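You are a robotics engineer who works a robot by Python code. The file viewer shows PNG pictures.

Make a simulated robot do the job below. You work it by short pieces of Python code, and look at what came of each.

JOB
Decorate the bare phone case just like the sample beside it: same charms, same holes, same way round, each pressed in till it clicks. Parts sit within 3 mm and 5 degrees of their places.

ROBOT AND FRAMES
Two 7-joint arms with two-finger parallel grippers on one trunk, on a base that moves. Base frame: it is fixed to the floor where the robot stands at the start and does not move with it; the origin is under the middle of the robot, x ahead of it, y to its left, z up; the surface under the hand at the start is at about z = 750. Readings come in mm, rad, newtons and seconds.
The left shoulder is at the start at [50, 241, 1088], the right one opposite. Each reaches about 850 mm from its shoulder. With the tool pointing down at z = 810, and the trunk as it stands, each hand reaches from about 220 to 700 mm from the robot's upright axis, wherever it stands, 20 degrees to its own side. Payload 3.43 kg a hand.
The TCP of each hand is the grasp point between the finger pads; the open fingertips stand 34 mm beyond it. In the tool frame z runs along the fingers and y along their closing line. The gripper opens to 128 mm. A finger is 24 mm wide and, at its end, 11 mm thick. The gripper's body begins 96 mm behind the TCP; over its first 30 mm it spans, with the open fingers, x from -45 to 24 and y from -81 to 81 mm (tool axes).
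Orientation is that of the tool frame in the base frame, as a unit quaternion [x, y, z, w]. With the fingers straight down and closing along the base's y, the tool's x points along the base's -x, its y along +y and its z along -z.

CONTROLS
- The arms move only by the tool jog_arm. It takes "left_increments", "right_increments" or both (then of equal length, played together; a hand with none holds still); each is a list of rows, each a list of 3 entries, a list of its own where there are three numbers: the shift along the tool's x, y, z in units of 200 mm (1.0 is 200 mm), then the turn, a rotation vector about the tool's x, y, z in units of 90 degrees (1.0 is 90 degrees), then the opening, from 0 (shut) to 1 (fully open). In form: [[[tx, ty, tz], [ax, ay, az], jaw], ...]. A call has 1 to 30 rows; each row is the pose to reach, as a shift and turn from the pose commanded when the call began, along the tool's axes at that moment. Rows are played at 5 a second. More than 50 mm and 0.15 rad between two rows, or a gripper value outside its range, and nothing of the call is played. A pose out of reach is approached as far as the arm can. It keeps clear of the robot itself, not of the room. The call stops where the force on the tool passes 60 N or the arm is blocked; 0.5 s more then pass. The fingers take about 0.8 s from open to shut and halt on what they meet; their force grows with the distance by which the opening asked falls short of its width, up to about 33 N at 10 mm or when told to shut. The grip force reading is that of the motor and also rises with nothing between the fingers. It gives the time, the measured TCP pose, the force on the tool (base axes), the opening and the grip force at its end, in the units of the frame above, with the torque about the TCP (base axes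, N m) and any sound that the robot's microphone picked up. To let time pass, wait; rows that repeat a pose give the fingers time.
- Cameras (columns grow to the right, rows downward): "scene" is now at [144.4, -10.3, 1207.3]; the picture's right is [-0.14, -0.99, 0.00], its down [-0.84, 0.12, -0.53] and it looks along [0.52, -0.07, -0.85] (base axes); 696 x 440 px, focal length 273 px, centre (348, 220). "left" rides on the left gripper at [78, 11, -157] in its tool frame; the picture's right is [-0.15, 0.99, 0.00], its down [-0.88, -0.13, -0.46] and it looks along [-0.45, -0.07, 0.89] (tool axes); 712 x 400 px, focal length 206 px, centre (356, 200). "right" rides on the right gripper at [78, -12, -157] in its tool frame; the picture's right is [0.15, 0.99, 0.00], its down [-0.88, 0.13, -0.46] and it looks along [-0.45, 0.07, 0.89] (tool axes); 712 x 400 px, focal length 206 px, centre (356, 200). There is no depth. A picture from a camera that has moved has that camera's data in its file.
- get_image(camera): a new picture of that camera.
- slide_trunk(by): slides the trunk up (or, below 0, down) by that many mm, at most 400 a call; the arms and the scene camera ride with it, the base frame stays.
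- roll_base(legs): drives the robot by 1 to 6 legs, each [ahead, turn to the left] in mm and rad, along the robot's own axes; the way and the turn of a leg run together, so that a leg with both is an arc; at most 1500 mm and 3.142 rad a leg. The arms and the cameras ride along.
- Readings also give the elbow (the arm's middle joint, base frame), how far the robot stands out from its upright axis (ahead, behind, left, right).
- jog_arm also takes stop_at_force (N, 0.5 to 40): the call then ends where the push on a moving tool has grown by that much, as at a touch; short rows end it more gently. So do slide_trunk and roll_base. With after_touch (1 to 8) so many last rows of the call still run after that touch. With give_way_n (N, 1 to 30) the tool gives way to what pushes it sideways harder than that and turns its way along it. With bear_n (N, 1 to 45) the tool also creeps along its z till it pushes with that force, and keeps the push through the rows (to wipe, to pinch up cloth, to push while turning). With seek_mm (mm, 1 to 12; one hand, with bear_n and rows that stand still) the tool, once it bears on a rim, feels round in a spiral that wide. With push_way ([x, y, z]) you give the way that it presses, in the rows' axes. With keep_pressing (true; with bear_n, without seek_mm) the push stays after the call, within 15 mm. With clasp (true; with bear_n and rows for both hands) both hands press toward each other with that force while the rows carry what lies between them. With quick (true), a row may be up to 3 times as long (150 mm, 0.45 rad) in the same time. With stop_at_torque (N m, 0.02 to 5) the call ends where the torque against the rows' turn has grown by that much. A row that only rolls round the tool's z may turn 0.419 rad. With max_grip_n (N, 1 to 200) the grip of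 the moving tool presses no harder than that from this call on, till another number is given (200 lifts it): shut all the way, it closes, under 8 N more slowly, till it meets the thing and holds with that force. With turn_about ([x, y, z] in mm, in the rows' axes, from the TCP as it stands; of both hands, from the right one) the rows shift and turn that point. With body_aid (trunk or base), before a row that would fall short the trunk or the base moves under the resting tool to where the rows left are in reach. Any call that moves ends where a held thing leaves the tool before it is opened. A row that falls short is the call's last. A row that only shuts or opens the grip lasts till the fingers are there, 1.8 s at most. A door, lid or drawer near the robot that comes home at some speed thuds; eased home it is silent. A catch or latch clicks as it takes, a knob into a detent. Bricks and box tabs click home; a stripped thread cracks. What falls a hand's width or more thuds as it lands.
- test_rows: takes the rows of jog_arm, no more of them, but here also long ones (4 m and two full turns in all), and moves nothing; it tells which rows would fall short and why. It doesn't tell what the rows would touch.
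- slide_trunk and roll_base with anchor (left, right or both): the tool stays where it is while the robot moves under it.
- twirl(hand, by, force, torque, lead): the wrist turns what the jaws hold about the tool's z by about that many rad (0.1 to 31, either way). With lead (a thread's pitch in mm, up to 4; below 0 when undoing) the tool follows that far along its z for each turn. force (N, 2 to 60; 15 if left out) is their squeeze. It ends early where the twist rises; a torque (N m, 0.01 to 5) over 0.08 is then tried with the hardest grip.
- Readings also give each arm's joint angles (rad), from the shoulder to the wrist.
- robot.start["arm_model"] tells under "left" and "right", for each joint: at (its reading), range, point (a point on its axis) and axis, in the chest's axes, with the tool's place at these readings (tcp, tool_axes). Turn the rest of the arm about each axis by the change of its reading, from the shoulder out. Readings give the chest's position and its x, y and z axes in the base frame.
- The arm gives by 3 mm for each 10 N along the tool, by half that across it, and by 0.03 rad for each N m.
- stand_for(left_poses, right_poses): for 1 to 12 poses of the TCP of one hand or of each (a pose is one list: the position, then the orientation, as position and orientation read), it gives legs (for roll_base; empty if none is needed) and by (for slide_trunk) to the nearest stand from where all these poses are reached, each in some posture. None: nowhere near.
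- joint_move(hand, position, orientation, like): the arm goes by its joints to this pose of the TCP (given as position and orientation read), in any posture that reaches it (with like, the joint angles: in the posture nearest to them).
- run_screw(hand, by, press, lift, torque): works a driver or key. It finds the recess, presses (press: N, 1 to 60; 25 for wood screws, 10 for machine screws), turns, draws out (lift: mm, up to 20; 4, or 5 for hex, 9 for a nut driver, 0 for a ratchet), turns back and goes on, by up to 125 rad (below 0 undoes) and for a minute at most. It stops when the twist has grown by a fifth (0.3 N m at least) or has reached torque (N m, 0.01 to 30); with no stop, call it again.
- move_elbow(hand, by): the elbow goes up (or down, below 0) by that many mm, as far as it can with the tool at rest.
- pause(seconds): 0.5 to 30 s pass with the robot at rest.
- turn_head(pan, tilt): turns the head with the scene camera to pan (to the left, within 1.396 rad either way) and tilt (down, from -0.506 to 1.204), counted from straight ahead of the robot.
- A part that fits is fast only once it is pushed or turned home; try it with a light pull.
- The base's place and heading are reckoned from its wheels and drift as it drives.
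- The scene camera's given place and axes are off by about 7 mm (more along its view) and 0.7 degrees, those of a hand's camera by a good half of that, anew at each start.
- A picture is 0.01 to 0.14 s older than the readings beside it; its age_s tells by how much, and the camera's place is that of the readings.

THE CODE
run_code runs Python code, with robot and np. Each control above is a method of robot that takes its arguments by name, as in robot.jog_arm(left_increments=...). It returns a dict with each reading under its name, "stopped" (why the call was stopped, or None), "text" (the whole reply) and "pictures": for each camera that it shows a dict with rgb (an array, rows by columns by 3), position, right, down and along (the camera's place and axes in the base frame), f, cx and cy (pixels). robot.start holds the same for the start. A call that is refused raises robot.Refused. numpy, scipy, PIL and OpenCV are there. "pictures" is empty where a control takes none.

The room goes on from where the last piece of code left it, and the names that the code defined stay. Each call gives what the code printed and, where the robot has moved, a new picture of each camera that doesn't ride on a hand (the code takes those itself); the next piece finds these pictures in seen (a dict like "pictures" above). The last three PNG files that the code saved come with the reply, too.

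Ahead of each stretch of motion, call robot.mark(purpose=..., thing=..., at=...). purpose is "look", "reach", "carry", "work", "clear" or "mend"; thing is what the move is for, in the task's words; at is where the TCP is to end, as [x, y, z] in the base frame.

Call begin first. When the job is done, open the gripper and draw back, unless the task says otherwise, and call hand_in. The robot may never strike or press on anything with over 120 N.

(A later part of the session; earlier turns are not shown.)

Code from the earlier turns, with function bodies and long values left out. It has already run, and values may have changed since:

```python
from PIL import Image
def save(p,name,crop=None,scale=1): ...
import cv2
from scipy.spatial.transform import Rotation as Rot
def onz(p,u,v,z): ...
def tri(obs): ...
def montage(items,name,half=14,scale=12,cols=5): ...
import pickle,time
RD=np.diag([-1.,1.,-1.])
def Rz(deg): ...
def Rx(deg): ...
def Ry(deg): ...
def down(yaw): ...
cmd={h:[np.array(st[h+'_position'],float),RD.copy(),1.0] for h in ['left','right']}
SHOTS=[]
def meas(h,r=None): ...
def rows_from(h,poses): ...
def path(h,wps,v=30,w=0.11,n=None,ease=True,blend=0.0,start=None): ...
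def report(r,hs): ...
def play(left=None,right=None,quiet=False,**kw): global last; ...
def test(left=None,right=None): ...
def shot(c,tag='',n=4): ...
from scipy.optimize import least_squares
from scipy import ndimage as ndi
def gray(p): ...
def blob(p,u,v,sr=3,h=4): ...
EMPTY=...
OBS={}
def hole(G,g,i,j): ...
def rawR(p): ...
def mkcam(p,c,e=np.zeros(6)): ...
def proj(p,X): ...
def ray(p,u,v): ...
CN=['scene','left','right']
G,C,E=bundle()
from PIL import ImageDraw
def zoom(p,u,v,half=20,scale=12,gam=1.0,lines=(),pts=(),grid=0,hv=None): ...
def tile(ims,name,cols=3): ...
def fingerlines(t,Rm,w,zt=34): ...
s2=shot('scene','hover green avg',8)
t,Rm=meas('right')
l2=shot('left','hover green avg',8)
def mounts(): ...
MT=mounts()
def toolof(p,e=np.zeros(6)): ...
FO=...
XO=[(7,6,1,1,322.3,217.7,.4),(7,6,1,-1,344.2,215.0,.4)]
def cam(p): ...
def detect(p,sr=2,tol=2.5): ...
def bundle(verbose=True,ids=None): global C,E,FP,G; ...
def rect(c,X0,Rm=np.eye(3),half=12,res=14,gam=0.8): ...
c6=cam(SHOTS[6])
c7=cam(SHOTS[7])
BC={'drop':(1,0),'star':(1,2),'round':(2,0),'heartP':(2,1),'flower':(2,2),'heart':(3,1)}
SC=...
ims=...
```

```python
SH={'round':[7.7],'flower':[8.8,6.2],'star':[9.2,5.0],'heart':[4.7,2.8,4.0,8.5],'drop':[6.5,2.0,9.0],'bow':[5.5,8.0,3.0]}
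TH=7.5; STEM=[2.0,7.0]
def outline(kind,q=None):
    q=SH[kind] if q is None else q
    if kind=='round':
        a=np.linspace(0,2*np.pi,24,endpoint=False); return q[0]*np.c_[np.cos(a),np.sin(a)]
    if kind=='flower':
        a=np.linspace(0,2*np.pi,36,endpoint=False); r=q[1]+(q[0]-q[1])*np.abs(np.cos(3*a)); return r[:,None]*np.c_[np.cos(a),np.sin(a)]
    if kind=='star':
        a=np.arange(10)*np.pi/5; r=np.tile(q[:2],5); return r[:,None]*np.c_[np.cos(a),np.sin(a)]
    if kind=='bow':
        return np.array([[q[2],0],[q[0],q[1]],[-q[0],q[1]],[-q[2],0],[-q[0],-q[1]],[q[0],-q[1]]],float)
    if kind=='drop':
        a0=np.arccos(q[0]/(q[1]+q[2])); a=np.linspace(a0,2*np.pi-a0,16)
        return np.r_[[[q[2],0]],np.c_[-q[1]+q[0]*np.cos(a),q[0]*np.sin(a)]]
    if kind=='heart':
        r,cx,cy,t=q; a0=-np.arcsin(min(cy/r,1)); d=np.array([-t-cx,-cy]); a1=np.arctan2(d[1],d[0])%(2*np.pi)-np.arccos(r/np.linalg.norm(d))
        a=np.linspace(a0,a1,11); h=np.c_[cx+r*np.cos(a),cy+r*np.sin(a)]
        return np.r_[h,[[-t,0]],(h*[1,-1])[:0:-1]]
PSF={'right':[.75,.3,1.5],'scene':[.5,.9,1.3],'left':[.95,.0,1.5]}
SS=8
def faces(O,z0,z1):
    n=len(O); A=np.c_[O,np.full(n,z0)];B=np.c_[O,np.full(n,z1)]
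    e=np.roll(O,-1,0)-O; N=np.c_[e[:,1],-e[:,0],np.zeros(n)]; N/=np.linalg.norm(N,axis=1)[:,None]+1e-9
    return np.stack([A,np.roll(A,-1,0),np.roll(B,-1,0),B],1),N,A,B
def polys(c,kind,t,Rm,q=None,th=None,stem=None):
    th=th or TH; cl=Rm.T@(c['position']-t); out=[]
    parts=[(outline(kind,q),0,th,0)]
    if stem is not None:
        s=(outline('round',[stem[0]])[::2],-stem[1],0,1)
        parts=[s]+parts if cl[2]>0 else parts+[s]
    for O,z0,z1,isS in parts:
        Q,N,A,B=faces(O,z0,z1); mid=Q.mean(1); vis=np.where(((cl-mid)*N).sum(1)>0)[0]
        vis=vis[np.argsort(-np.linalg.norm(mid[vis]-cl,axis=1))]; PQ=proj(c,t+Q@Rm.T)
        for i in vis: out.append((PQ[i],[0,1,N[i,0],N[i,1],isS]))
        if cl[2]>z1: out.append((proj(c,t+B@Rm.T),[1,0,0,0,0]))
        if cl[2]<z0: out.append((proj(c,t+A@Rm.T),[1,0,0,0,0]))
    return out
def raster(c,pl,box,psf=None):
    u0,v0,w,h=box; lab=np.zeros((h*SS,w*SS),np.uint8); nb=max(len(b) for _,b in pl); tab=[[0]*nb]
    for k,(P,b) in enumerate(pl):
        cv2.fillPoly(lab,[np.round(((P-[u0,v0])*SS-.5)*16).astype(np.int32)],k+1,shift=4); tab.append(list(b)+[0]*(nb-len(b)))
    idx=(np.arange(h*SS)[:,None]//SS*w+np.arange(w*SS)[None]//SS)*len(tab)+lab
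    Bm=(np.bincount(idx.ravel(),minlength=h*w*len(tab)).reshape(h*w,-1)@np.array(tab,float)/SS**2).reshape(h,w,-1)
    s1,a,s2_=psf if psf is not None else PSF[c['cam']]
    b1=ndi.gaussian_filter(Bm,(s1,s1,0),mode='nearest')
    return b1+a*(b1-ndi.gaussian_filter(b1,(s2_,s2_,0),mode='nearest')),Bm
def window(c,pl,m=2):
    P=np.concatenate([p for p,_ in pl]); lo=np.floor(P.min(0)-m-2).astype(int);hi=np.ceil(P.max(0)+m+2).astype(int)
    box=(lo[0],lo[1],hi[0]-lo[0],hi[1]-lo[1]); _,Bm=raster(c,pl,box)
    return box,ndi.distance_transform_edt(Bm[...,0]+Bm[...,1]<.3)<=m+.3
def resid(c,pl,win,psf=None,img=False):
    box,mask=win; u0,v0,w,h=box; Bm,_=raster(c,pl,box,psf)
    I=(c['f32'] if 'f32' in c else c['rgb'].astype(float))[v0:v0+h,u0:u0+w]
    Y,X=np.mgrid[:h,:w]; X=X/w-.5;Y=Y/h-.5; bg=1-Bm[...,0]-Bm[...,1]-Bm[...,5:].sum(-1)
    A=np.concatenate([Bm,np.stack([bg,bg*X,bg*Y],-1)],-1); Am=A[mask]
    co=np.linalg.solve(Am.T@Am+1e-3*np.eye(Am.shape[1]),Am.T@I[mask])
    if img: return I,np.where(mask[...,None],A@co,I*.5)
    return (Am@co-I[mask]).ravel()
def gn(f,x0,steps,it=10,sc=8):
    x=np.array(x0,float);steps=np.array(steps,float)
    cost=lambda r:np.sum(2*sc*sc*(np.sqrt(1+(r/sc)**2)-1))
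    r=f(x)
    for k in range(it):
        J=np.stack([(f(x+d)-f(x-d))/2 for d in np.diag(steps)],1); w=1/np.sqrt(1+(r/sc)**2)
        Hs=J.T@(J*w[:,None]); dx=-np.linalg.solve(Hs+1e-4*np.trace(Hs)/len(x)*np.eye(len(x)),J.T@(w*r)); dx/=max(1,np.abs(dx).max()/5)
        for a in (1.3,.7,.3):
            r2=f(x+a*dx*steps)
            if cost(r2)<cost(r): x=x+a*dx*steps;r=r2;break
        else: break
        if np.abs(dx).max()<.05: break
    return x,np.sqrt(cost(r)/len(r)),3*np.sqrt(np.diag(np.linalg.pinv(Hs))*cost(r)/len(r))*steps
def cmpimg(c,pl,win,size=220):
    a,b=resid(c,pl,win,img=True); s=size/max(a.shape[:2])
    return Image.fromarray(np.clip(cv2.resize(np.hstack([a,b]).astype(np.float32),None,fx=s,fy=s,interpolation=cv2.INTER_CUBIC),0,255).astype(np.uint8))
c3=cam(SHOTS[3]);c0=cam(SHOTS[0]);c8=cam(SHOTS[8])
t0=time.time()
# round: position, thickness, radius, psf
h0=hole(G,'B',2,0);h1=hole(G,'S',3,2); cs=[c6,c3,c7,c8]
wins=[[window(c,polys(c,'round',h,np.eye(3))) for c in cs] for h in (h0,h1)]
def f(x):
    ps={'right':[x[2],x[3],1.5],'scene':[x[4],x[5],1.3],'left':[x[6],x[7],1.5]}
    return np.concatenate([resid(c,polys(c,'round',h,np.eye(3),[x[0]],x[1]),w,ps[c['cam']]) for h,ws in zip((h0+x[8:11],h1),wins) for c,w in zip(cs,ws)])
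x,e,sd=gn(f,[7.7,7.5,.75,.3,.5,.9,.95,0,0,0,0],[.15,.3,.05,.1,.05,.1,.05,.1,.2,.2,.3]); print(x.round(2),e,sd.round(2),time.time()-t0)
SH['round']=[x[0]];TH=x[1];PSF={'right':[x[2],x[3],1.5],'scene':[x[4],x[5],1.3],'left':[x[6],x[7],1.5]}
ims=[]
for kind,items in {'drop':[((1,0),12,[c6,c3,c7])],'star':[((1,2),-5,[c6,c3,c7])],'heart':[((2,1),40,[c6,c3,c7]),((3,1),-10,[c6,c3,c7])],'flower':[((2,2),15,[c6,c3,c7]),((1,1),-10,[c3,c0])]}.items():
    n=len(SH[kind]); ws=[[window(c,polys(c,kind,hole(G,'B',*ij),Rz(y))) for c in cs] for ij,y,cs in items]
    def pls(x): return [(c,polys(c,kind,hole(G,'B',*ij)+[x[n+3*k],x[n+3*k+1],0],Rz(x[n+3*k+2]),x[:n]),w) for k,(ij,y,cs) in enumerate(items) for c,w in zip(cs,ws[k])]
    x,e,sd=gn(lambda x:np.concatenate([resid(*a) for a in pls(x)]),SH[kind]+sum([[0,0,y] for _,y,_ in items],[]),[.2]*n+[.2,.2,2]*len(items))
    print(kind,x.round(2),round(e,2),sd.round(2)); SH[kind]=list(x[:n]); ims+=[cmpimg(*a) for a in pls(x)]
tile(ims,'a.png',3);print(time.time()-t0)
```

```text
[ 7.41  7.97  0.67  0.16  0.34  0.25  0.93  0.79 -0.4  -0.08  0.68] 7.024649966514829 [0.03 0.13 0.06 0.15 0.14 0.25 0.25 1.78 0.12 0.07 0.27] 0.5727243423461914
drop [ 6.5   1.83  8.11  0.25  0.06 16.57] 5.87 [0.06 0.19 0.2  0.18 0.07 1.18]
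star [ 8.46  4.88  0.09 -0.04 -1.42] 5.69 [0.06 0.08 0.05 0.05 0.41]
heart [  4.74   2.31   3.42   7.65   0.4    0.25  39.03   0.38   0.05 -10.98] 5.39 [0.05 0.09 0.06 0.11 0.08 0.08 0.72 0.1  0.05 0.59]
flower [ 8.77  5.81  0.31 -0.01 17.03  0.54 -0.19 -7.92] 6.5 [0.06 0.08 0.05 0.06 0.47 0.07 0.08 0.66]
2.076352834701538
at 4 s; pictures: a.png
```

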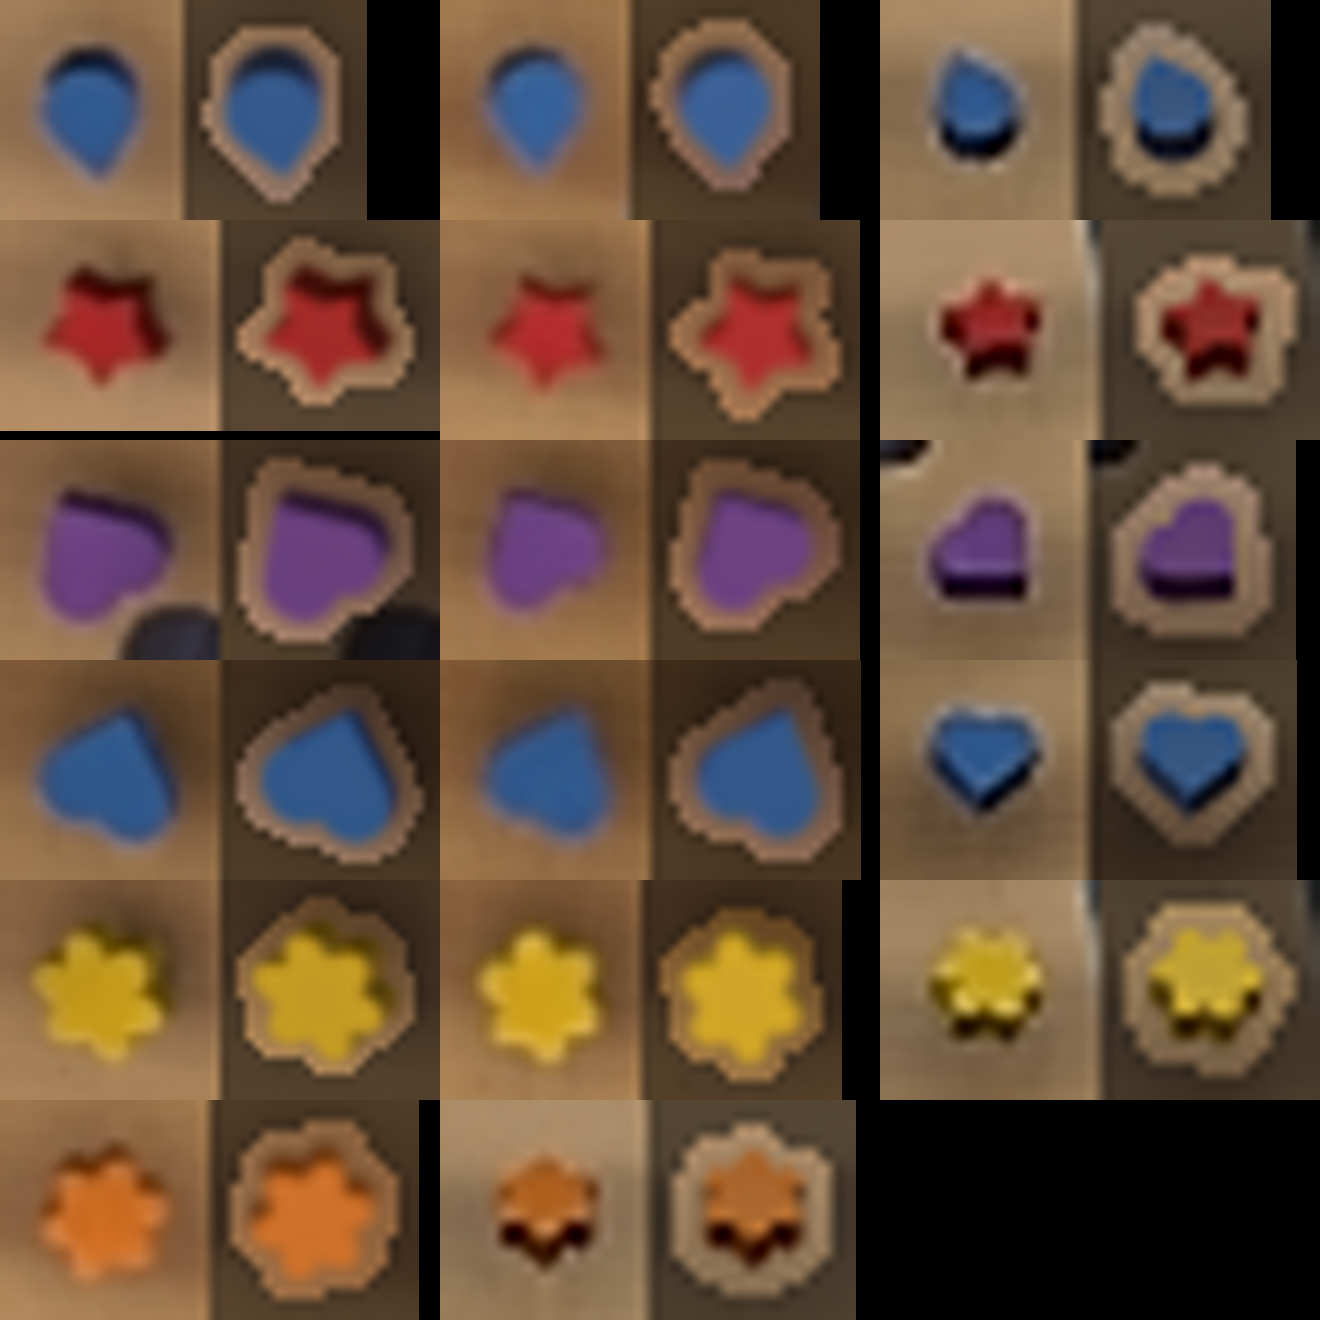

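```python
TH=8.2
PSF['left']=[.85,.3,1.5];PSF['scene']=[.4,.45,1.3]
KIND={'pflower':'flower','ystar':'star','rheart':'heart','drop':'drop','bow':'bow','oflower':'flower','round':'round','pheart':'heart','bstar':'star'}
ims=[]
for nm,ij in SC.items():
    kind=KIND[nm]
    if kind=='round': continue
    cs=[c6,c3,c7,c8]; h0=hole(G,'S',*ij); ws=[window(c,polys(c,kind,h0,Rz(-1)),1) for c in cs]; n=len(SH[kind])
    def pls(x): return [(c,polys(c,kind,h0+[x[0],x[1],0],Rz(x[2]),x[4:] if kind=='bow' else None,x[3]),w) for c,w in zip(cs,ws)]
    ex=SH[kind] if kind=='bow' else []
    x,e,sd=gn(lambda x:np.concatenate([resid(*a) for a in pls(x)]),[0,0,-1,8]+ex,[.2,.2,2,.3]+[.2]*len(ex))
    if kind=='bow': SH['bow']=list(x[4:])
    print(nm,x.round(2),round(e,2),sd.round(2))
def pinit(az,tilt,spin):
    # face normal tilted by `tilt` from +z toward azimuth az
    return Rz(az)@Ry(tilt)@Rz(spin)
def pdesc(Rm):
    az,tilt,spin=Rot.from_matrix(Rm).as_euler('ZYZ',degrees=True); return np.round([az,tilt,spin],1)
def fit6(kind,cs,t,R0,stem=None,fitstem=False,m=2,it=12,occ=None,pri=None):
    stem=stem or STEM
    ws=[window(c,polys(c,kind,t,R0,stem=stem),m) for c in cs]
    def pose(x): return t+x[:3]+(R0-Rot.from_rotvec(x[3:6],degrees=True).as_matrix()@R0)@[0,0,3],Rot.from_rotvec(x[3:6],degrees=True).as_matrix()@R0
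    def pls(x): return [(c,(occ(c)[0] if occ else [])+polys(c,kind,*pose(x),stem=x[6:8] if fitstem else stem)+(occ(c)[1] if occ else []),w) for c,w in zip(cs,ws)]
    x,e,sd=gn(lambda x:np.concatenate([resid(*a) for a in pls(x)]+([pri(*pose(x))] if pri else [])),[0]*6+(list(stem) if fitstem else []),[.3]*3+[3]*3+([.2,.4] if fitstem else []),it=it)
    return dict(t=pose(x)[0],R=pose(x)[1],e=e,sd=sd,x=x,pl=pls(x),kind=kind)
c2=cam(SHOTS[2]);c1=cam(SHOTS[1])
# mat corners
for o in [[(c7,199.4,283.2),(c6,575.3,125.3),(c3,586.8,96.8)],[(c7,399.6,263),(c6,256.3,64),(c3,325,43.5)],[(c7,380,172),(c6,263.8,236),(c3,312.7,199.3)]]: print('mat',*tri(o))
LO={'ystar':([(c7,328.5,274.5),(c6,385.3,77.5),(c3,430.5,54.5),(c2,511,36.5)],[(0,0),(180,30),(0,30)],72),
'pflower':([(c7,400.5,242.5),(c6,249.6,105.5),(c3,314.5,79),(c2,413,57.5)],[(0,180),(0,150),(90,90),(270,90),(90,45),(270,45)],60),
'bstar':([(c0,306,172.5),(c8,343,232),(c2,465.5,183.5)],[(40,90),(40,50),(0,180)],72),
'bow':([(c0,370.5,167),(c1,294.5,237.5),(c2,398,173),(c3,322,209)],[(-40,90),(-40,50),(0,180)],180),
'rheart':([(c0,332.5,158.5),(c1,324.5,244.5),(c3,364.5,232.5)],[(0,180),(0,90),(0,45)],360)}
LP={}
for nm,(o,ini,sym) in LO.items():
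    X,e=tri(o); print(nm,X.round(1),e); cs=[a[0] for a in o]; res=[]
    for az,tl in ini:
        for sp in np.arange(0,sym,30):
            R0=pinit(az,tl,sp); F=fit6(KIND[nm],cs,X-R0@[0,0,3.5],R0,it=8); F=fit6(KIND[nm],cs,F['t'],F['R'],it=5); res.append(F)
    res.sort(key=lambda F:F['e'])
    for F in res[:3]: print('   ',F['t'].round(1),pdesc(F['R']),round(F['e'],2))
    F=fit6(KIND[nm],cs,res[0]['t'],res[0]['R'],fitstem=True);print('   stem',F['x'][6:].round(1),F['sd'].round(1)); LP[nm]=F
    ims+=[cmpimg(*a,size=180) for a in F['pl']]+[Image.new('RGB',(10,10))]*(4-len(cs))
tile(ims,'a.png',4)
```

```text
pflower [ 0.56  0.52 -1.66  7.6 ] 8.8 [0.09 0.08 0.73 0.18]
ystar [ 0.11  0.33 -1.05  7.68] 7.89 [0.08 0.09 0.59 0.17]
rheart [ 0.92  0.6  -1.62  7.55] 6.05 [0.05 0.05 0.54 0.11]
drop [ 0.38  0.56 -3.29  7.31] 7.31 [0.06 0.07 0.95 0.14]
bow [-0.    0.34 -0.62  8.11  5.8   7.39  2.84] 8.83 [0.05 0.06 0.35 0.13 0.06 0.05 0.09]
oflower [ 0.23  0.52 -1.57  7.64] 8.39 [0.06 0.1  0.51 0.14]
pheart [ 0.71  0.27 -3.16  7.72] 8.78 [0.07 0.07 0.79 0.14]
bstar [-0.01  0.57 -1.41  7.49] 8.27 [0.05 0.07 0.48 0.15]
mat [319.34381029 226.59698587 758.35716504] [array([0.3, 0.2]), array([0.2, 0.1]), array([0.1, 0.2])]
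mat [ 312.98356603 -129.71428795  755.79916492] [array([ 0.3, -0.1]), array([0.5, 0.2]), array([ 0.1, -0.2])]
mat [ 529.66939315 -133.21798808  758.38751162] [array([-0.3,  0.1]), array([-0.1,  0.2]), array([-0.3, -0.1])]
ystar [305.4   1.2 760.4] [array([0.2, 0.3]), array([-0.3, -0.1]), array([ 0., -0.]), array([0.3, 0.5])]
    [305.2   2.2 754.4] [-62.5   5.5  91.9] 8.09
    [305.4   2.  754.5] [-82.4   4.2 110.9] 8.17
    [305.3   2.1 754.2] [-61.8   4.4  91.5] 8.21
   stem [2. 7.] [ 0.1  0.1  0.2  0.8  0.8  0.5  8.7 17.9]
pflower [ 353.2 -140.3  755.9] [array([0.1, 0.1]), array([-0.1, -0. ]), array([0. , 0.2]), array([0.1, 0. ])]
    [ 354.1 -136.9  753.1] [-101.8   42.8   30.3] 9.35
    [ 354.  -136.9  753. ] [-100.7   42.2   29.7] 9.37
    [ 354.  -140.9  757.6] [118.4 151.6 126.2] 10.47
   stem [3.4 2.9] [0.1 0.1 0.2 0.8 1.1 0.8 0.4 0.4]
bstar [549.8  29.9 756.5] [array([0.2, 0.7]), array([-0.1,  0.3]), array([0.3, 0.3])]
    [549.4  28.3 752.9] [ 56.2  44.  -36.2] 10.59
    [549.4  28.3 752.9] [56.1 44.1 34.6] 10.6
    [549.1  28.5 752.5] [55.4 44.1 16.9] 10.92
   stem [2.2 5.6] [0.2 0.2 0.3 1.9 1.8 1.5 0.4 0.5]
bow [ 549.3 -115.8  754. ] [array([-0.1,  0.8]), array([-0.4,  0.3]), array([0.1, 0.3]), array([0.2, 0.2])]
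    [ 546.4 -113.4  753.5] [-37.1  87.7   1.2] 10.07
    [ 546.3 -113.2  753.6] [ -36.2   86.8 -177. ] 10.11
    [ 547.5 -113.4  751.6] [-60.4  32.   41.3] 11.25
   stem [2.  5.3] [0.2 0.1 0.2 1.3 1.4 0.9 0.2 0.3]
rheart [587.7 -33.4 754.3] [array([0.2, 0.3]), array([-0. ,  0.2]), array([0.2, 0.1])]
    [589.8 -33.1 755.1] [  6.9 150.8  -4.5] 8.32
    [589.9 -33.  755. ] [  7.1 150.6  -5.2] 8.32
    [587.5 -33.1 754.6] [  1.6 121.1 -11.2] 8.56
   stem [2.  2.4] [0.3 0.1 0.3 1.  1.3 1.  0.5 1.9]
at 4 s; pictures: a.png
```

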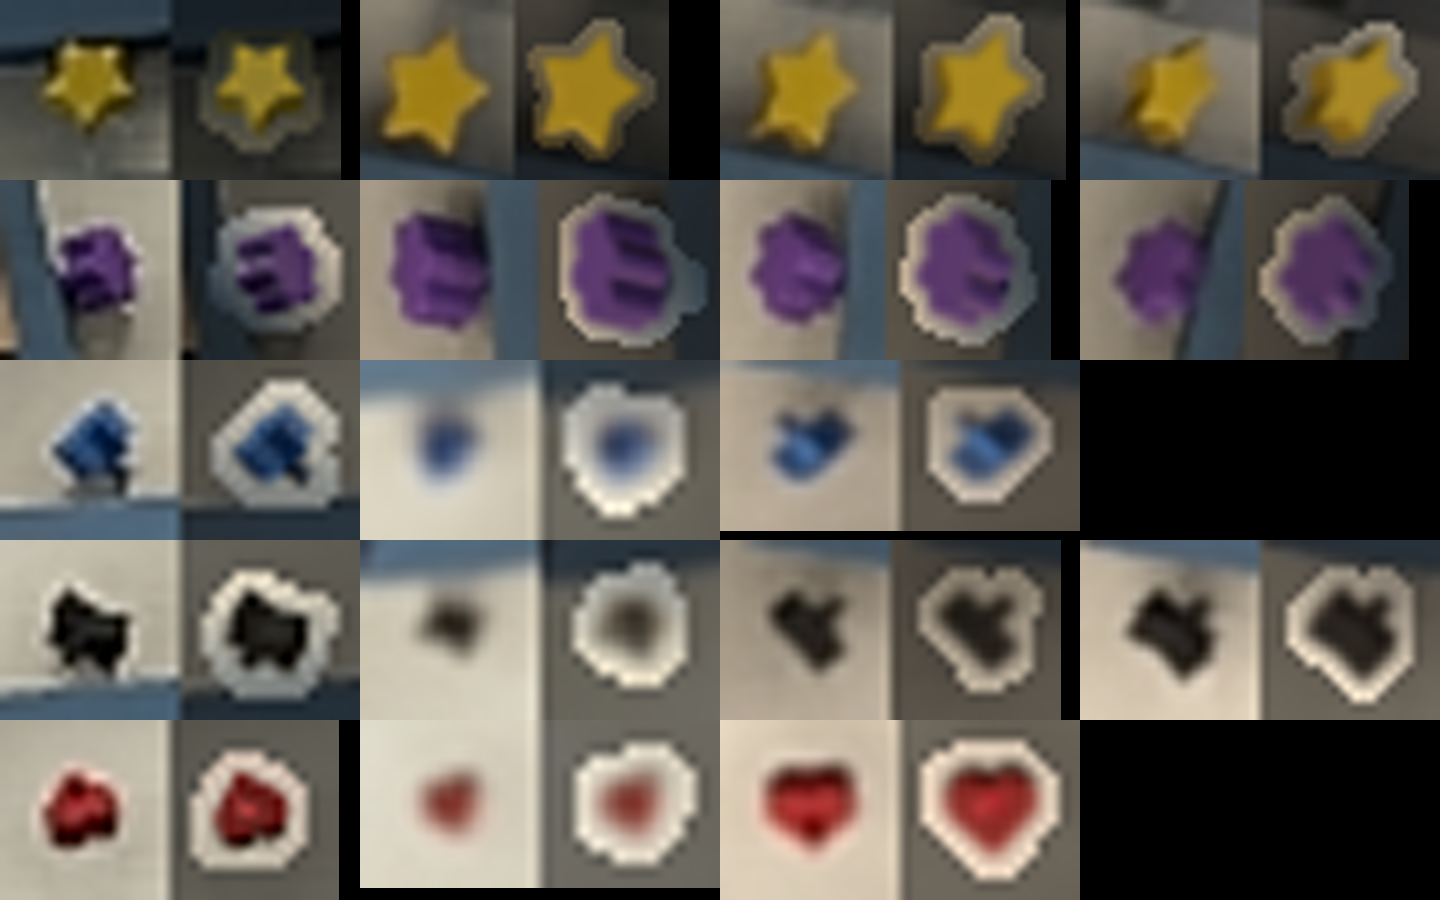

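```python
STEM=[2.0,5.7]; TH=8.0
def local(p):
    """refine one picture's pose on the known holes"""
    n=detect(p)
    if n<3: OBS.pop(p['id'],None); print('shot',p['id'],p['cam'],'few holes',n); return
    X=np.array([hole(G,*k) for k in OBS[p['id']]]);U=np.array(list(OBS[p['id']].values()))
    s=least_squares(lambda e:np.r_[((proj(mkcam(p,C[p['cam']],e),X)-U)/.1).ravel(),e/[.4,.4,.4,.08,.08,.08]],np.zeros(6),loss='soft_l1',f_scale=1.5)
    E[p['id']]=s.x; er=np.linalg.norm(s.fun[:-6].reshape(-1,2),axis=1)*.1
    OBS[p['id']]={k:v for (k,v),x in zip(OBS[p['id']].items(),er) if x<.45}
    print('shot',p['id'],p['cam'],'n',n,len(OBS[p['id']]),'med',np.median(er).round(2),'e',s.x.round(2))
def look(h,tag='',sync=True,n=5):
    p=shot(h,tag,n); local(p)
    c=cam(p)
    if h!='scene':
        t,Rt=toolof(p,E.get(p['id'],np.zeros(6))); c['tool']=(t,Rt)
        print('  tool',t.round(2),'vs cmd',(t-cmd[h][0]).round(2),Rot.from_matrix(Rt@cmd[h][1].T).as_rotvec(degrees=True).round(2),'vs read',(t-meas(h)[0]).round(2))
        if sync: cmd[h][0]=t.copy()
    return c
t,_=toolof(SHOTS[6],E[6]); cmd['right'][0]=t.copy(); print(t)
g=hole(G,'B',2,0)+[0,0,34+2.7]; print(g)
robot.mark(purpose='reach',thing='green round charm',at=g.tolist())
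r=play(right=path('right',[(g+[0,0,15],RD,26/128),(g,RD,26/128)],v=12,blend=.7))
ca=look('right','at green'); cs_=look('scene','at green')
tile([zoom(ca,355,185,half=45,scale=8,gam=.7,grid=10),zoom(cs_,334,222,half=30,scale=12,gam=.7)],'a.png')
```

```text
[402.10597424 -17.53879067 850.17368261]
[400.39009879 -19.17947961 802.21867555]
right t 5.8 pos [400.8 -18.5 802.8] err [0.4 0.7 0.6] rot [-0.11  0.11 -0.11] F [-0.5, 0.2, -0.7] T [0.05, 0.01, -0.01] w 25.3 g 0.0 stop None
  extra {"right joints allow a turn about the tool's z of": [4.712, -1.222]}
shot 9 right n 21 21 med 0.07 e [-0.37 -0.31 -0.12 -0.13 -0.01  0.05]
  tool [400.57 -17.89 802.56] vs cmd [0.18 1.29 0.34] [-0.03  0.06 -0.1 ] vs read [-0.23  0.61 -0.24]
shot 10 scene n 23 23 med 0.05 e [ 0.03 -0.08 -0.05  0.01  0.    0.01]
at 6 s; pictures: scene, a.png
```

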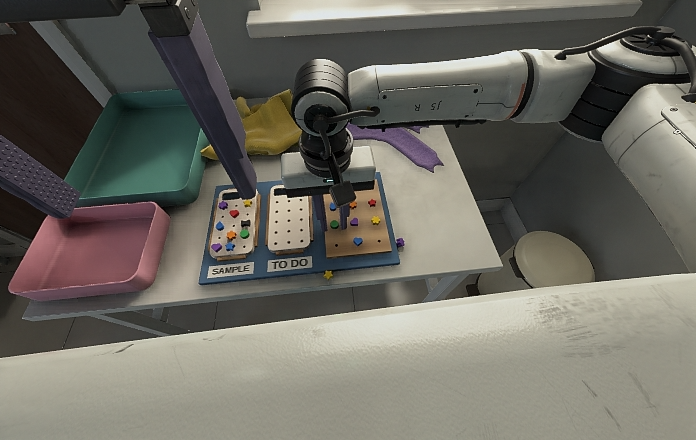

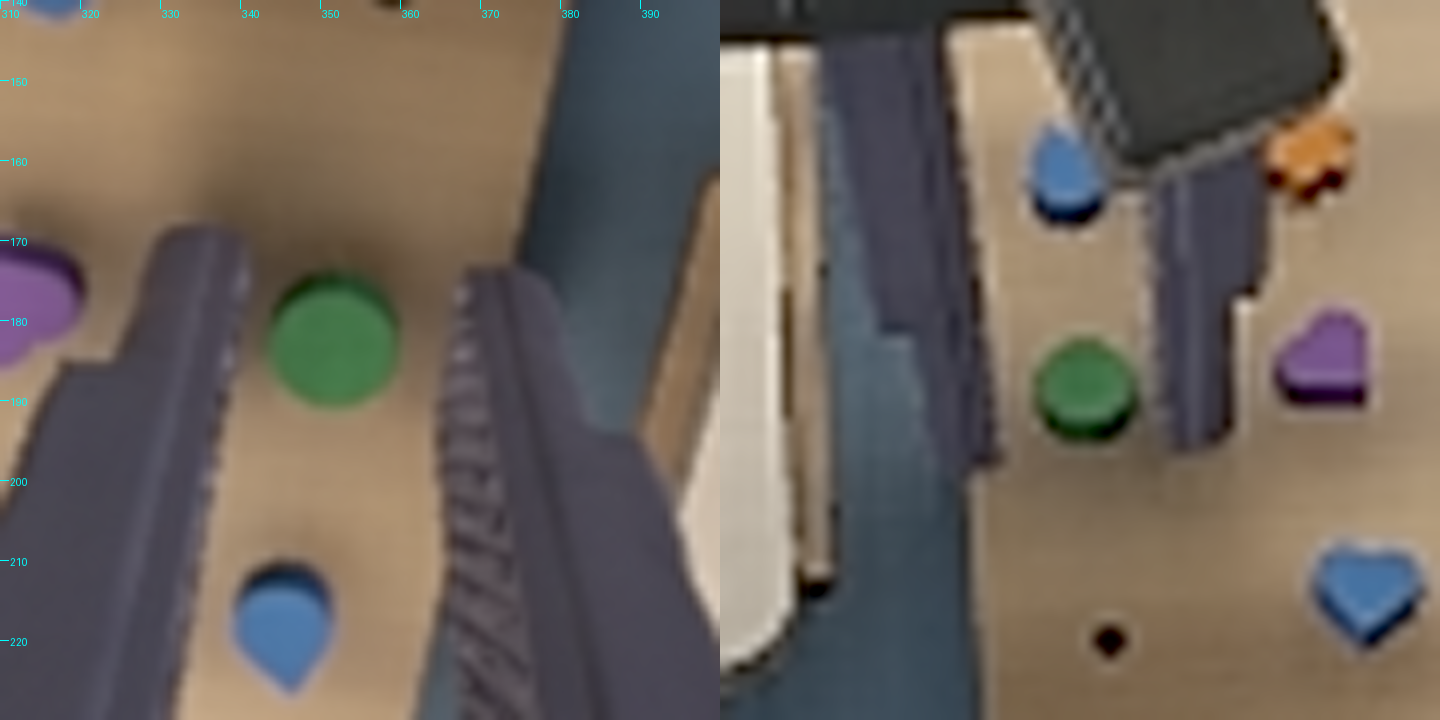

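```python
g=hole(G,'B',2,0)+[0,0,34+2.6]
r=play(right=[(g,RD,20/128),(g,RD,14/128),(g,RD,0),(g,RD,0)])
cb=look('right','green gripped')
tgt=hole(G,'T',3,2)
robot.mark(purpose='carry',thing='green round charm',at=(tgt+[0,0,46]).tolist())
p0=cmd['right'][0].copy()
r=play(right=[(p0+[0,0,dz],RD,0) for dz in (2,6,11,16)],stop_at_force=20)
cc=look('right','green lifted')
tile([zoom(c,355,185,half=35,scale=10,gam=.7,grid=10) for c in (cb,cc)],'a.png')
```

```text
right t 7.1 pos [400.5 -19.6 802.1] err [ 0.1 -0.4 -0. ] rot [-0.11  0.11 -0.11] F [-0.3, 0.5, -0.5] T [0.0, -0.06, 0.02] w 14.6 g 29.5 stop None
  extra {'left_mean force': [0.17, -0.03, 0.02], 'right_mean force': [0.0, 0.12, -0.21], "right joints allow a turn about the tool's z of": [4.712, -1.222]}
shot 11 right n 21 21 med 0.06 e [ 0.63  0.39 -0.99 -0.07 -0.01  0.02]
  tool [400.2  -18.93 801.96] vs cmd [-0.2   0.25 -0.16] [ 0.01  0.02 -0.14] vs read [-0.3   0.67 -0.14]
right t 8.4 pos [400.9 -21.  817.2] err [ 0.7 -2.1 -0.8] rot [-0.11  0.11 -0.11] F [0.4, 0.3, 0.1] T [0.0, 0.02, 0.01] w 14.6 g 29.5 stop None
  extra {"right joints allow a turn about the tool's z of": [4.712, -1.222]}
shot 12 right n 21 21 med 0.08 e [ 1.19  1.14 -1.04  0.02 -0.   -0.03]
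  tool [399.74 -20.6  817.16] vs cmd [-0.45 -1.66 -0.8 ] [ 0.    0.13 -0.14] vs read [-1.16  0.4  -0.04]
at 8 s; pictures: scene, a.png
```

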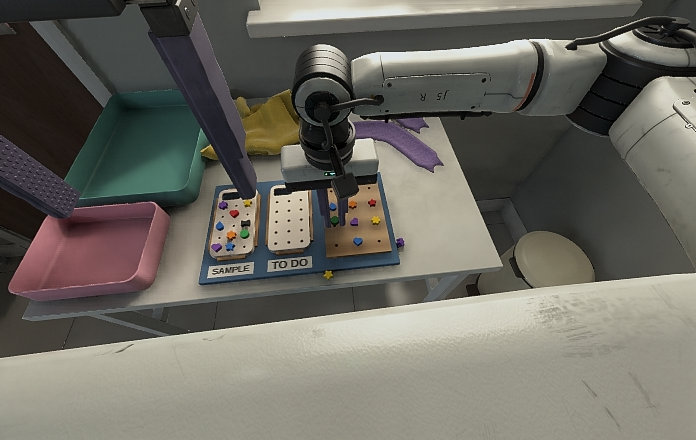

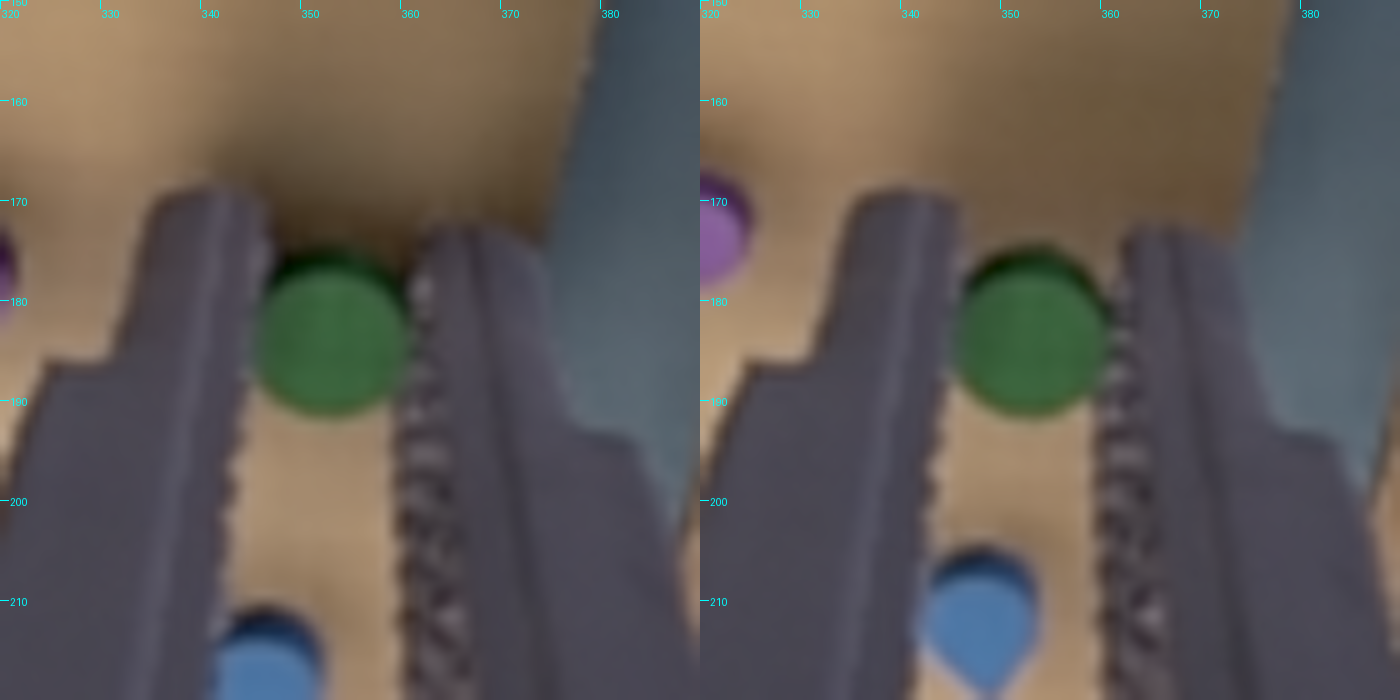

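```python
def local(p):
    n=detect(p)
    if n<3: OBS.pop(p['id'],None); print('shot',p['id'],p['cam'],'few holes',n); return
    X=np.array([hole(G,*k) for k in OBS[p['id']]]);U=np.array(list(OBS[p['id']].values()))
    s=least_squares(lambda e:np.r_[((proj(mkcam(p,C[p['cam']],e),X)-U)/.1).ravel(),e/[.6,.6,.6,.06,.06,.06]],np.zeros(6),loss='soft_l1',f_scale=1.5)
    E[p['id']]=s.x; er=np.linalg.norm(s.fun[:-6].reshape(-1,2),axis=1)*.1
    OBS[p['id']]={k:v for (k,v),x in zip(OBS[p['id']].items(),er) if x<.45}
    print('shot',p['id'],p['cam'],'n',n,len(OBS[p['id']]),'med',np.median(er).round(2),'e',s.x.round(2))
off=cb['tool'][0]-hole(G,'B',2,0); print(off)
p0=cmd['right'][0].copy(); hv=tgt+off+[0,0,9.5]
r=play(right=path('right',[(p0+[0,10,9],RD,0),(hv+[0,0,11],RD,0),(hv,RD,0)],v=16,blend=.6))
cd=look('right','green over hole'); cs_=look('scene','green over hole')
tile([zoom(cd,355,185,half=45,scale=8,gam=.7,grid=10,pts=[proj(cd,tgt)]),zoom(cs_,300,225,half=30,scale=12,gam=.7,pts=[proj(cs_,tgt)])],'a.png')
```

```text
[-0.19505881  0.24787251 36.4414706 ]
right t 10.3 pos [396.1  45.1 815.7] err [-0.5  0.8 -0.1] rot [-0.11  0.11 -0.11] F [0.1, -1.3, -0.2] T [0.0, -0.02, 0.04] w 14.6 g 30.1 stop None
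  extra {"right joints allow a turn about the tool's z of": [4.712, -1.222]}
shot 13 right n 16 16 med 0.09 e [-0.03  1.48  0.01 -0.07  0.03  0.05]
  tool [396.03  45.54 816.31] vs cmd [-0.62  1.23  0.49] [ 0.02  0.06 -0.17] vs read [-0.07  0.44  0.61]
shot 14 scene n 15 15 med 0.04 e [-0.13 -0.02 -0.   -0.   -0.01  0.01]
at 10 s; pictures: scene, a.png
```

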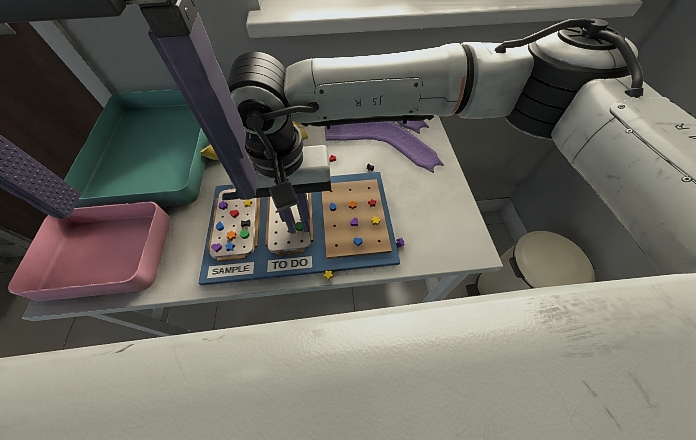

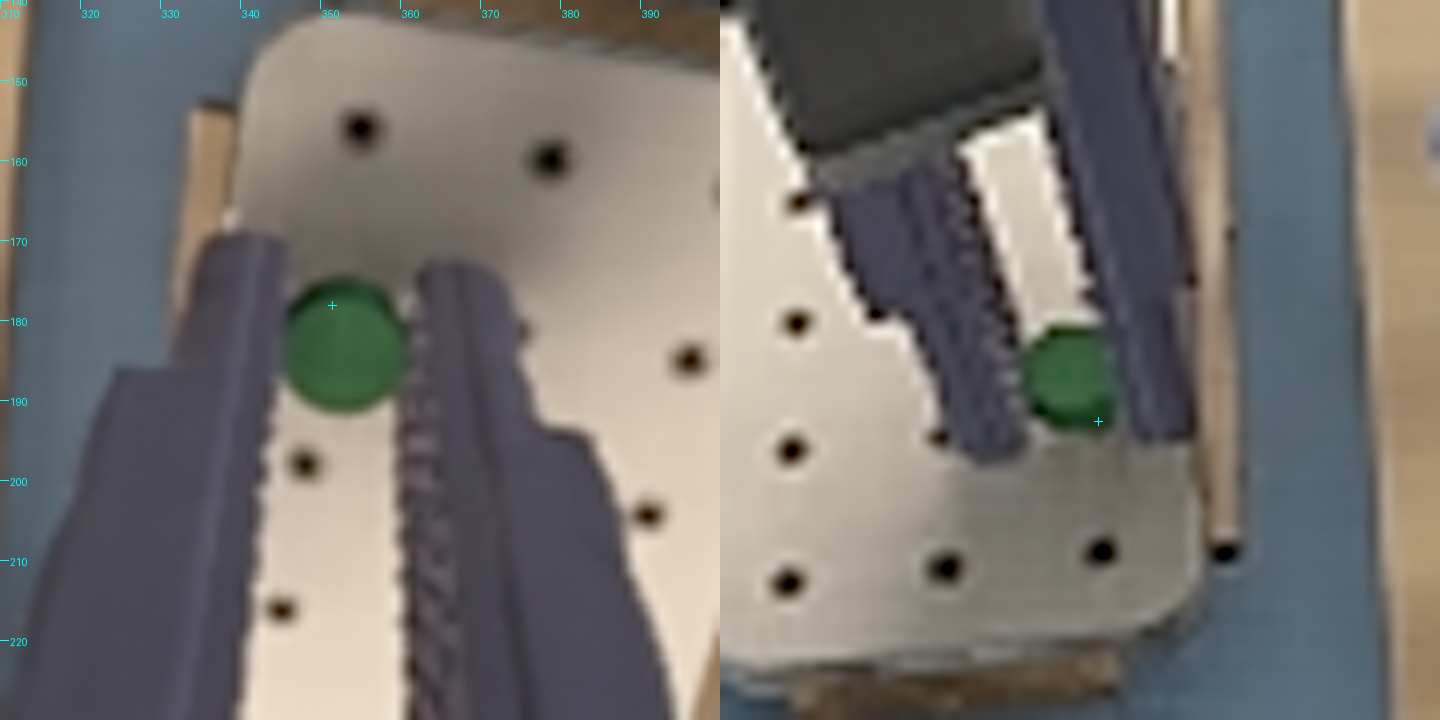

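```python
seat=tgt+[0,0.1,36.5]
robot.mark(purpose='work',thing='green round charm',at=seat.tolist())
r=play(right=[(seat+[0,0,dz],RD,0) for dz in (8,6.5,5,3.5,2,1,0)],stop_at_force=4)
print(r['text'][:300])
ce=look('right','green touch'); print(ce['tool'][0]-seat)
tile([zoom(ce,355,185,half=45,scale=8,gam=.7,grid=10,pts=[proj(ce,tgt+[0,0,8])])],'a.png')
```

```text
right t 12.2 pos [397.7  42.8 807.6] err [ 0.9 -1.4  1.2] rot [ 0.    0.23 -0.11] F [-1.7, 0.2, -0.4] T [-0.02, 0.06, 0.02] w 14.5 g 29.9 stop None
  extra {"right joints allow a turn about the tool's z of": [4.712, -1.222]}
t: 12.2
left_position: [279.6, 119.1, 1081.6]
left_orientation: [0.001, 1.0, -0.001, 0.0]
left_contact_force: [0.7, 0.3, 1.1]
left_torque: [0.01, 0.03, 0.01]
left_gripper_width: 127.8
left_gripper_force: 0.0
left_joint angles: [2.04, 0.602, -1.22, 2.059, -0.908, 1.883, -1.503]
left_elbow: [281.0, 40
shot 15 right n 17 17 med 0.25 e [ 0.21  1.38 -0.61  0.06 -0.15  0.02]
  tool [397.69  44.23 806.88] vs cmd [0.84 0.07 0.5 ] [ 0.11  0.01 -0.06] vs read [-0.01  1.43 -0.72]
[0.84318561 0.06596591 0.49977784]
at 12 s; pictures: scene, a.png
```

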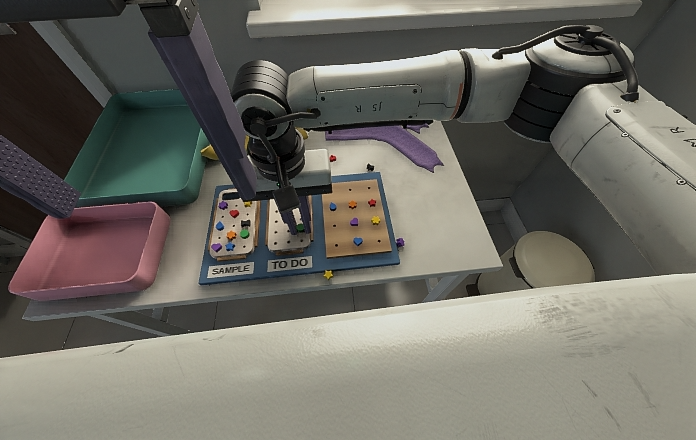

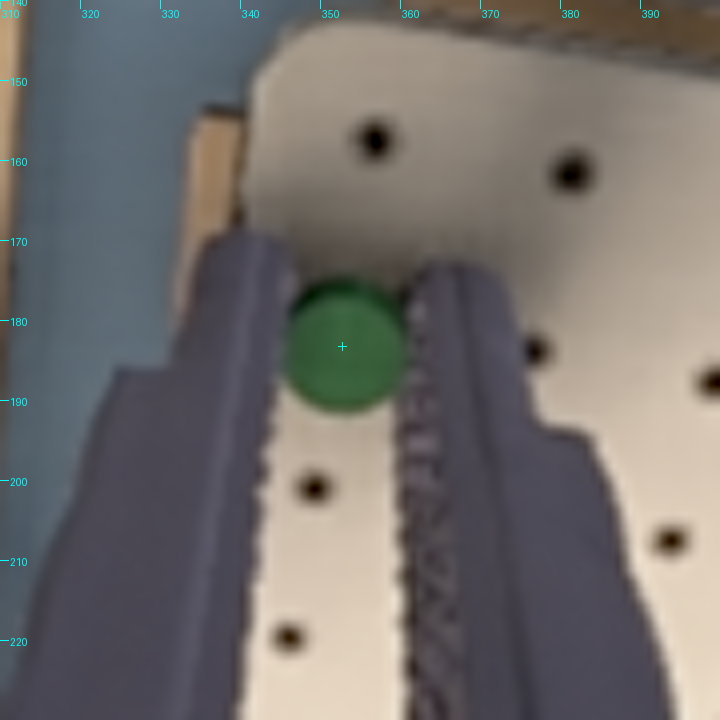

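```python
p0=cmd['right'][0].copy()+[-0.5,0,0]
r=play(right=[(p0+[0,0,dz],RD,0) for dz in (-1,-2,-3,-4,-5)],stop_at_force=22)
print([l for l in r['text'].split('\n') if not l.startswith(('left','right'))])
```

```text
right t 13.4 pos [399.6  43.  806.1] err [ 2.4 -1.2  4.2] rot [-0.11  0.   -0.23] F [-1.7, 0.7, 9.8] T [-0.04, 0.05, -0.04] w 14.5 g 30.0 stop None
  extra {"right joints allow a turn about the tool's z of": [4.712, -1.222]}
['t: 13.4', 'trunk travel left (down, up): [-259.0, 142.0]', 'robot x, y, heading: [0.4, -0.4, 0.005]', 'stands out: [443.0, 280.0, 467.0, 305.0]', 'chest position: [-1.5, 0.8, 1086.1]', 'chest axes: [[1.0, 0.0, 0.0006], [0.0, 1.0, 0.0], [-0.0006, 0.0, 1.0]]', 'head pan, tilt: [-0.138, 1.018]']
at 13 s; pictures: scene
```

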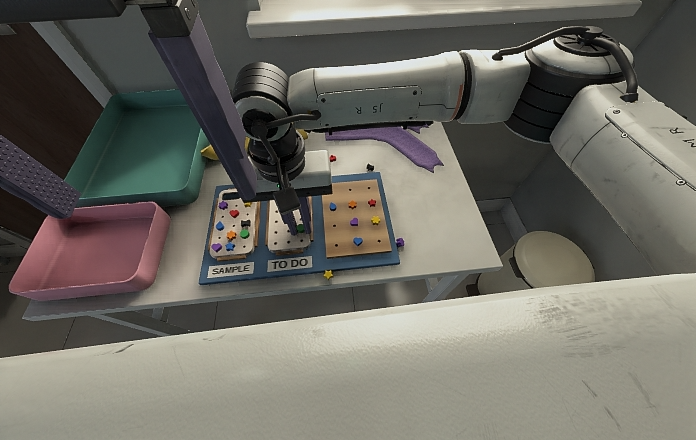

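```python
def local(p,upd=True):
    """refine one picture's pose on the fixed holes; the TO DO case may shift in its rails"""
    global G
    n=detect(p,tol=4)
    if n<3: OBS.pop(p['id'],None); print('shot',p['id'],p['cam'],'few holes',n); return
    ks=list(OBS[p['id']]);U=np.array(list(OBS[p['id']].values())); nT=sum(k[0]=='T' for k in ks)
    sg=1.0 if (n-nT>=4 and nT>=4) else .02
    def GG(e): g=G.copy(); g[[0,1,3]]+=e[6:]; return g
    def f(e):
        g=GG(e); X=np.array([hole(g,*k) for k in ks])
        return np.r_[((proj(mkcam(p,C[p['cam']],e[:6]),X)-U)/.1).ravel(),e/[.6,.6,.6,.06,.06,.06,sg,sg,sg]]
    s=least_squares(f,np.zeros(9),loss='soft_l1',f_scale=1.5)
    E[p['id']]=s.x[:6]; er=np.linalg.norm(s.fun[:-9].reshape(-1,2),axis=1)*.1
    OBS[p['id']]={k:v for (k,v),x in zip(OBS[p['id']].items(),er) if x<.45}
    p['T']=GG(s.x)[[0,1,3]]
    if upd: G=GG(s.x)
    print('shot',p['id'],p['cam'],'n',n,nT,len(OBS[p['id']]),'med',np.median(er).round(2),'e',s.x[:6].round(2),'case',p['T'].round(2))
GSTART=G.copy()
cf=look('right','green press',sync=False);cs_=look('scene','green press')
tile([zoom(c,355,185,half=45,scale=8,gam=.7,grid=10,pts=[proj(c,hole(G,'T',3,2)+[0,0,8])]) for c in (ce,cf)],'a.png')
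```

```text
shot 16 right n 18 7 18 med 0.06 e [-0.01  0.24 -0.37 -0.03  0.01 -0.01] case [421.12  67.97  -1.02]
  tool [397.47  44.36 805.8 ] vs cmd [0.28 0.13 3.92] [ 0.1  -0.06 -0.14] vs read [-2.13  1.36 -0.3 ]
shot 17 scene n 15 5 15 med 0.07 e [-0.07 -0.01 -0.05 -0.   -0.01  0.  ] case [421.26  68.04  -1.  ]
at 13 s; pictures: a.png
```

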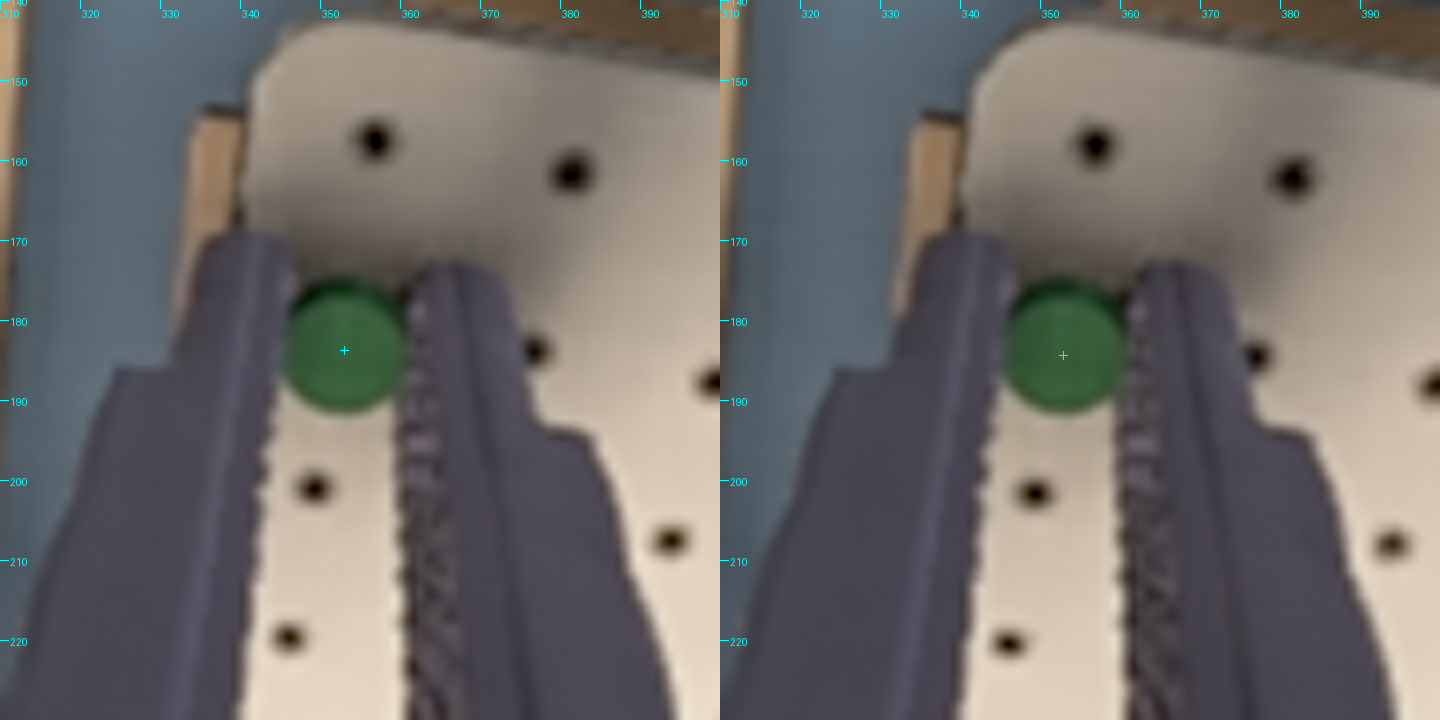

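```python
p0=cmd['right'][0].copy()
r=play(right=[(p0+[0,0,dz],RD,0) for dz in (-1,-2,-3,-3.5)],stop_at_force=25)
print([l for l in r['text'].split('\n') if not l.startswith(('left','right'))])
cg=look('right','green press2',sync=False)
tile([zoom(c,355,185,half=30,scale=12,gam=.7,grid=10,pts=[proj(c,hole(G,'T',3,2)+[0,0,8])]) for c in (cf,cg)],'a.png')
```

```text
right t 14.4 pos [399.6  43.  806.1] err [ 2.4 -1.2  7.7] rot [-0.11 -0.11 -0.23] F [1.4, -0.4, 17.4] T [-0.12, 0.11, 0.05] w 14.5 g 29.8 stop None
  extra {"right joints allow a turn about the tool's z of": [4.712, -1.222]}
['t: 14.4', 'trunk travel left (down, up): [-259.0, 142.0]', 'robot x, y, heading: [0.4, -0.4, 0.005]', 'stands out: [443.0, 280.0, 467.0, 305.0]', 'chest position: [-1.2, 1.1, 1086.9]', 'chest axes: [[1.0, 0.0, 0.0011], [0.0, 1.0, 0.0001], [-0.0011, -0.0001, 1.0]]', 'head pan, tilt: [-0.138, 1.018]']
shot 18 right n 18 7 18 med 0.06 e [ 0.03  0.3  -0.34 -0.03  0.02 -0.02] case [421.12  68.    -1.02]
  tool [397.43  44.4  805.79] vs cmd [0.24 0.17 7.42] [ 0.09 -0.11 -0.14] vs read [-2.17  1.4  -0.31]
at 14 s; pictures: scene, a.png
```

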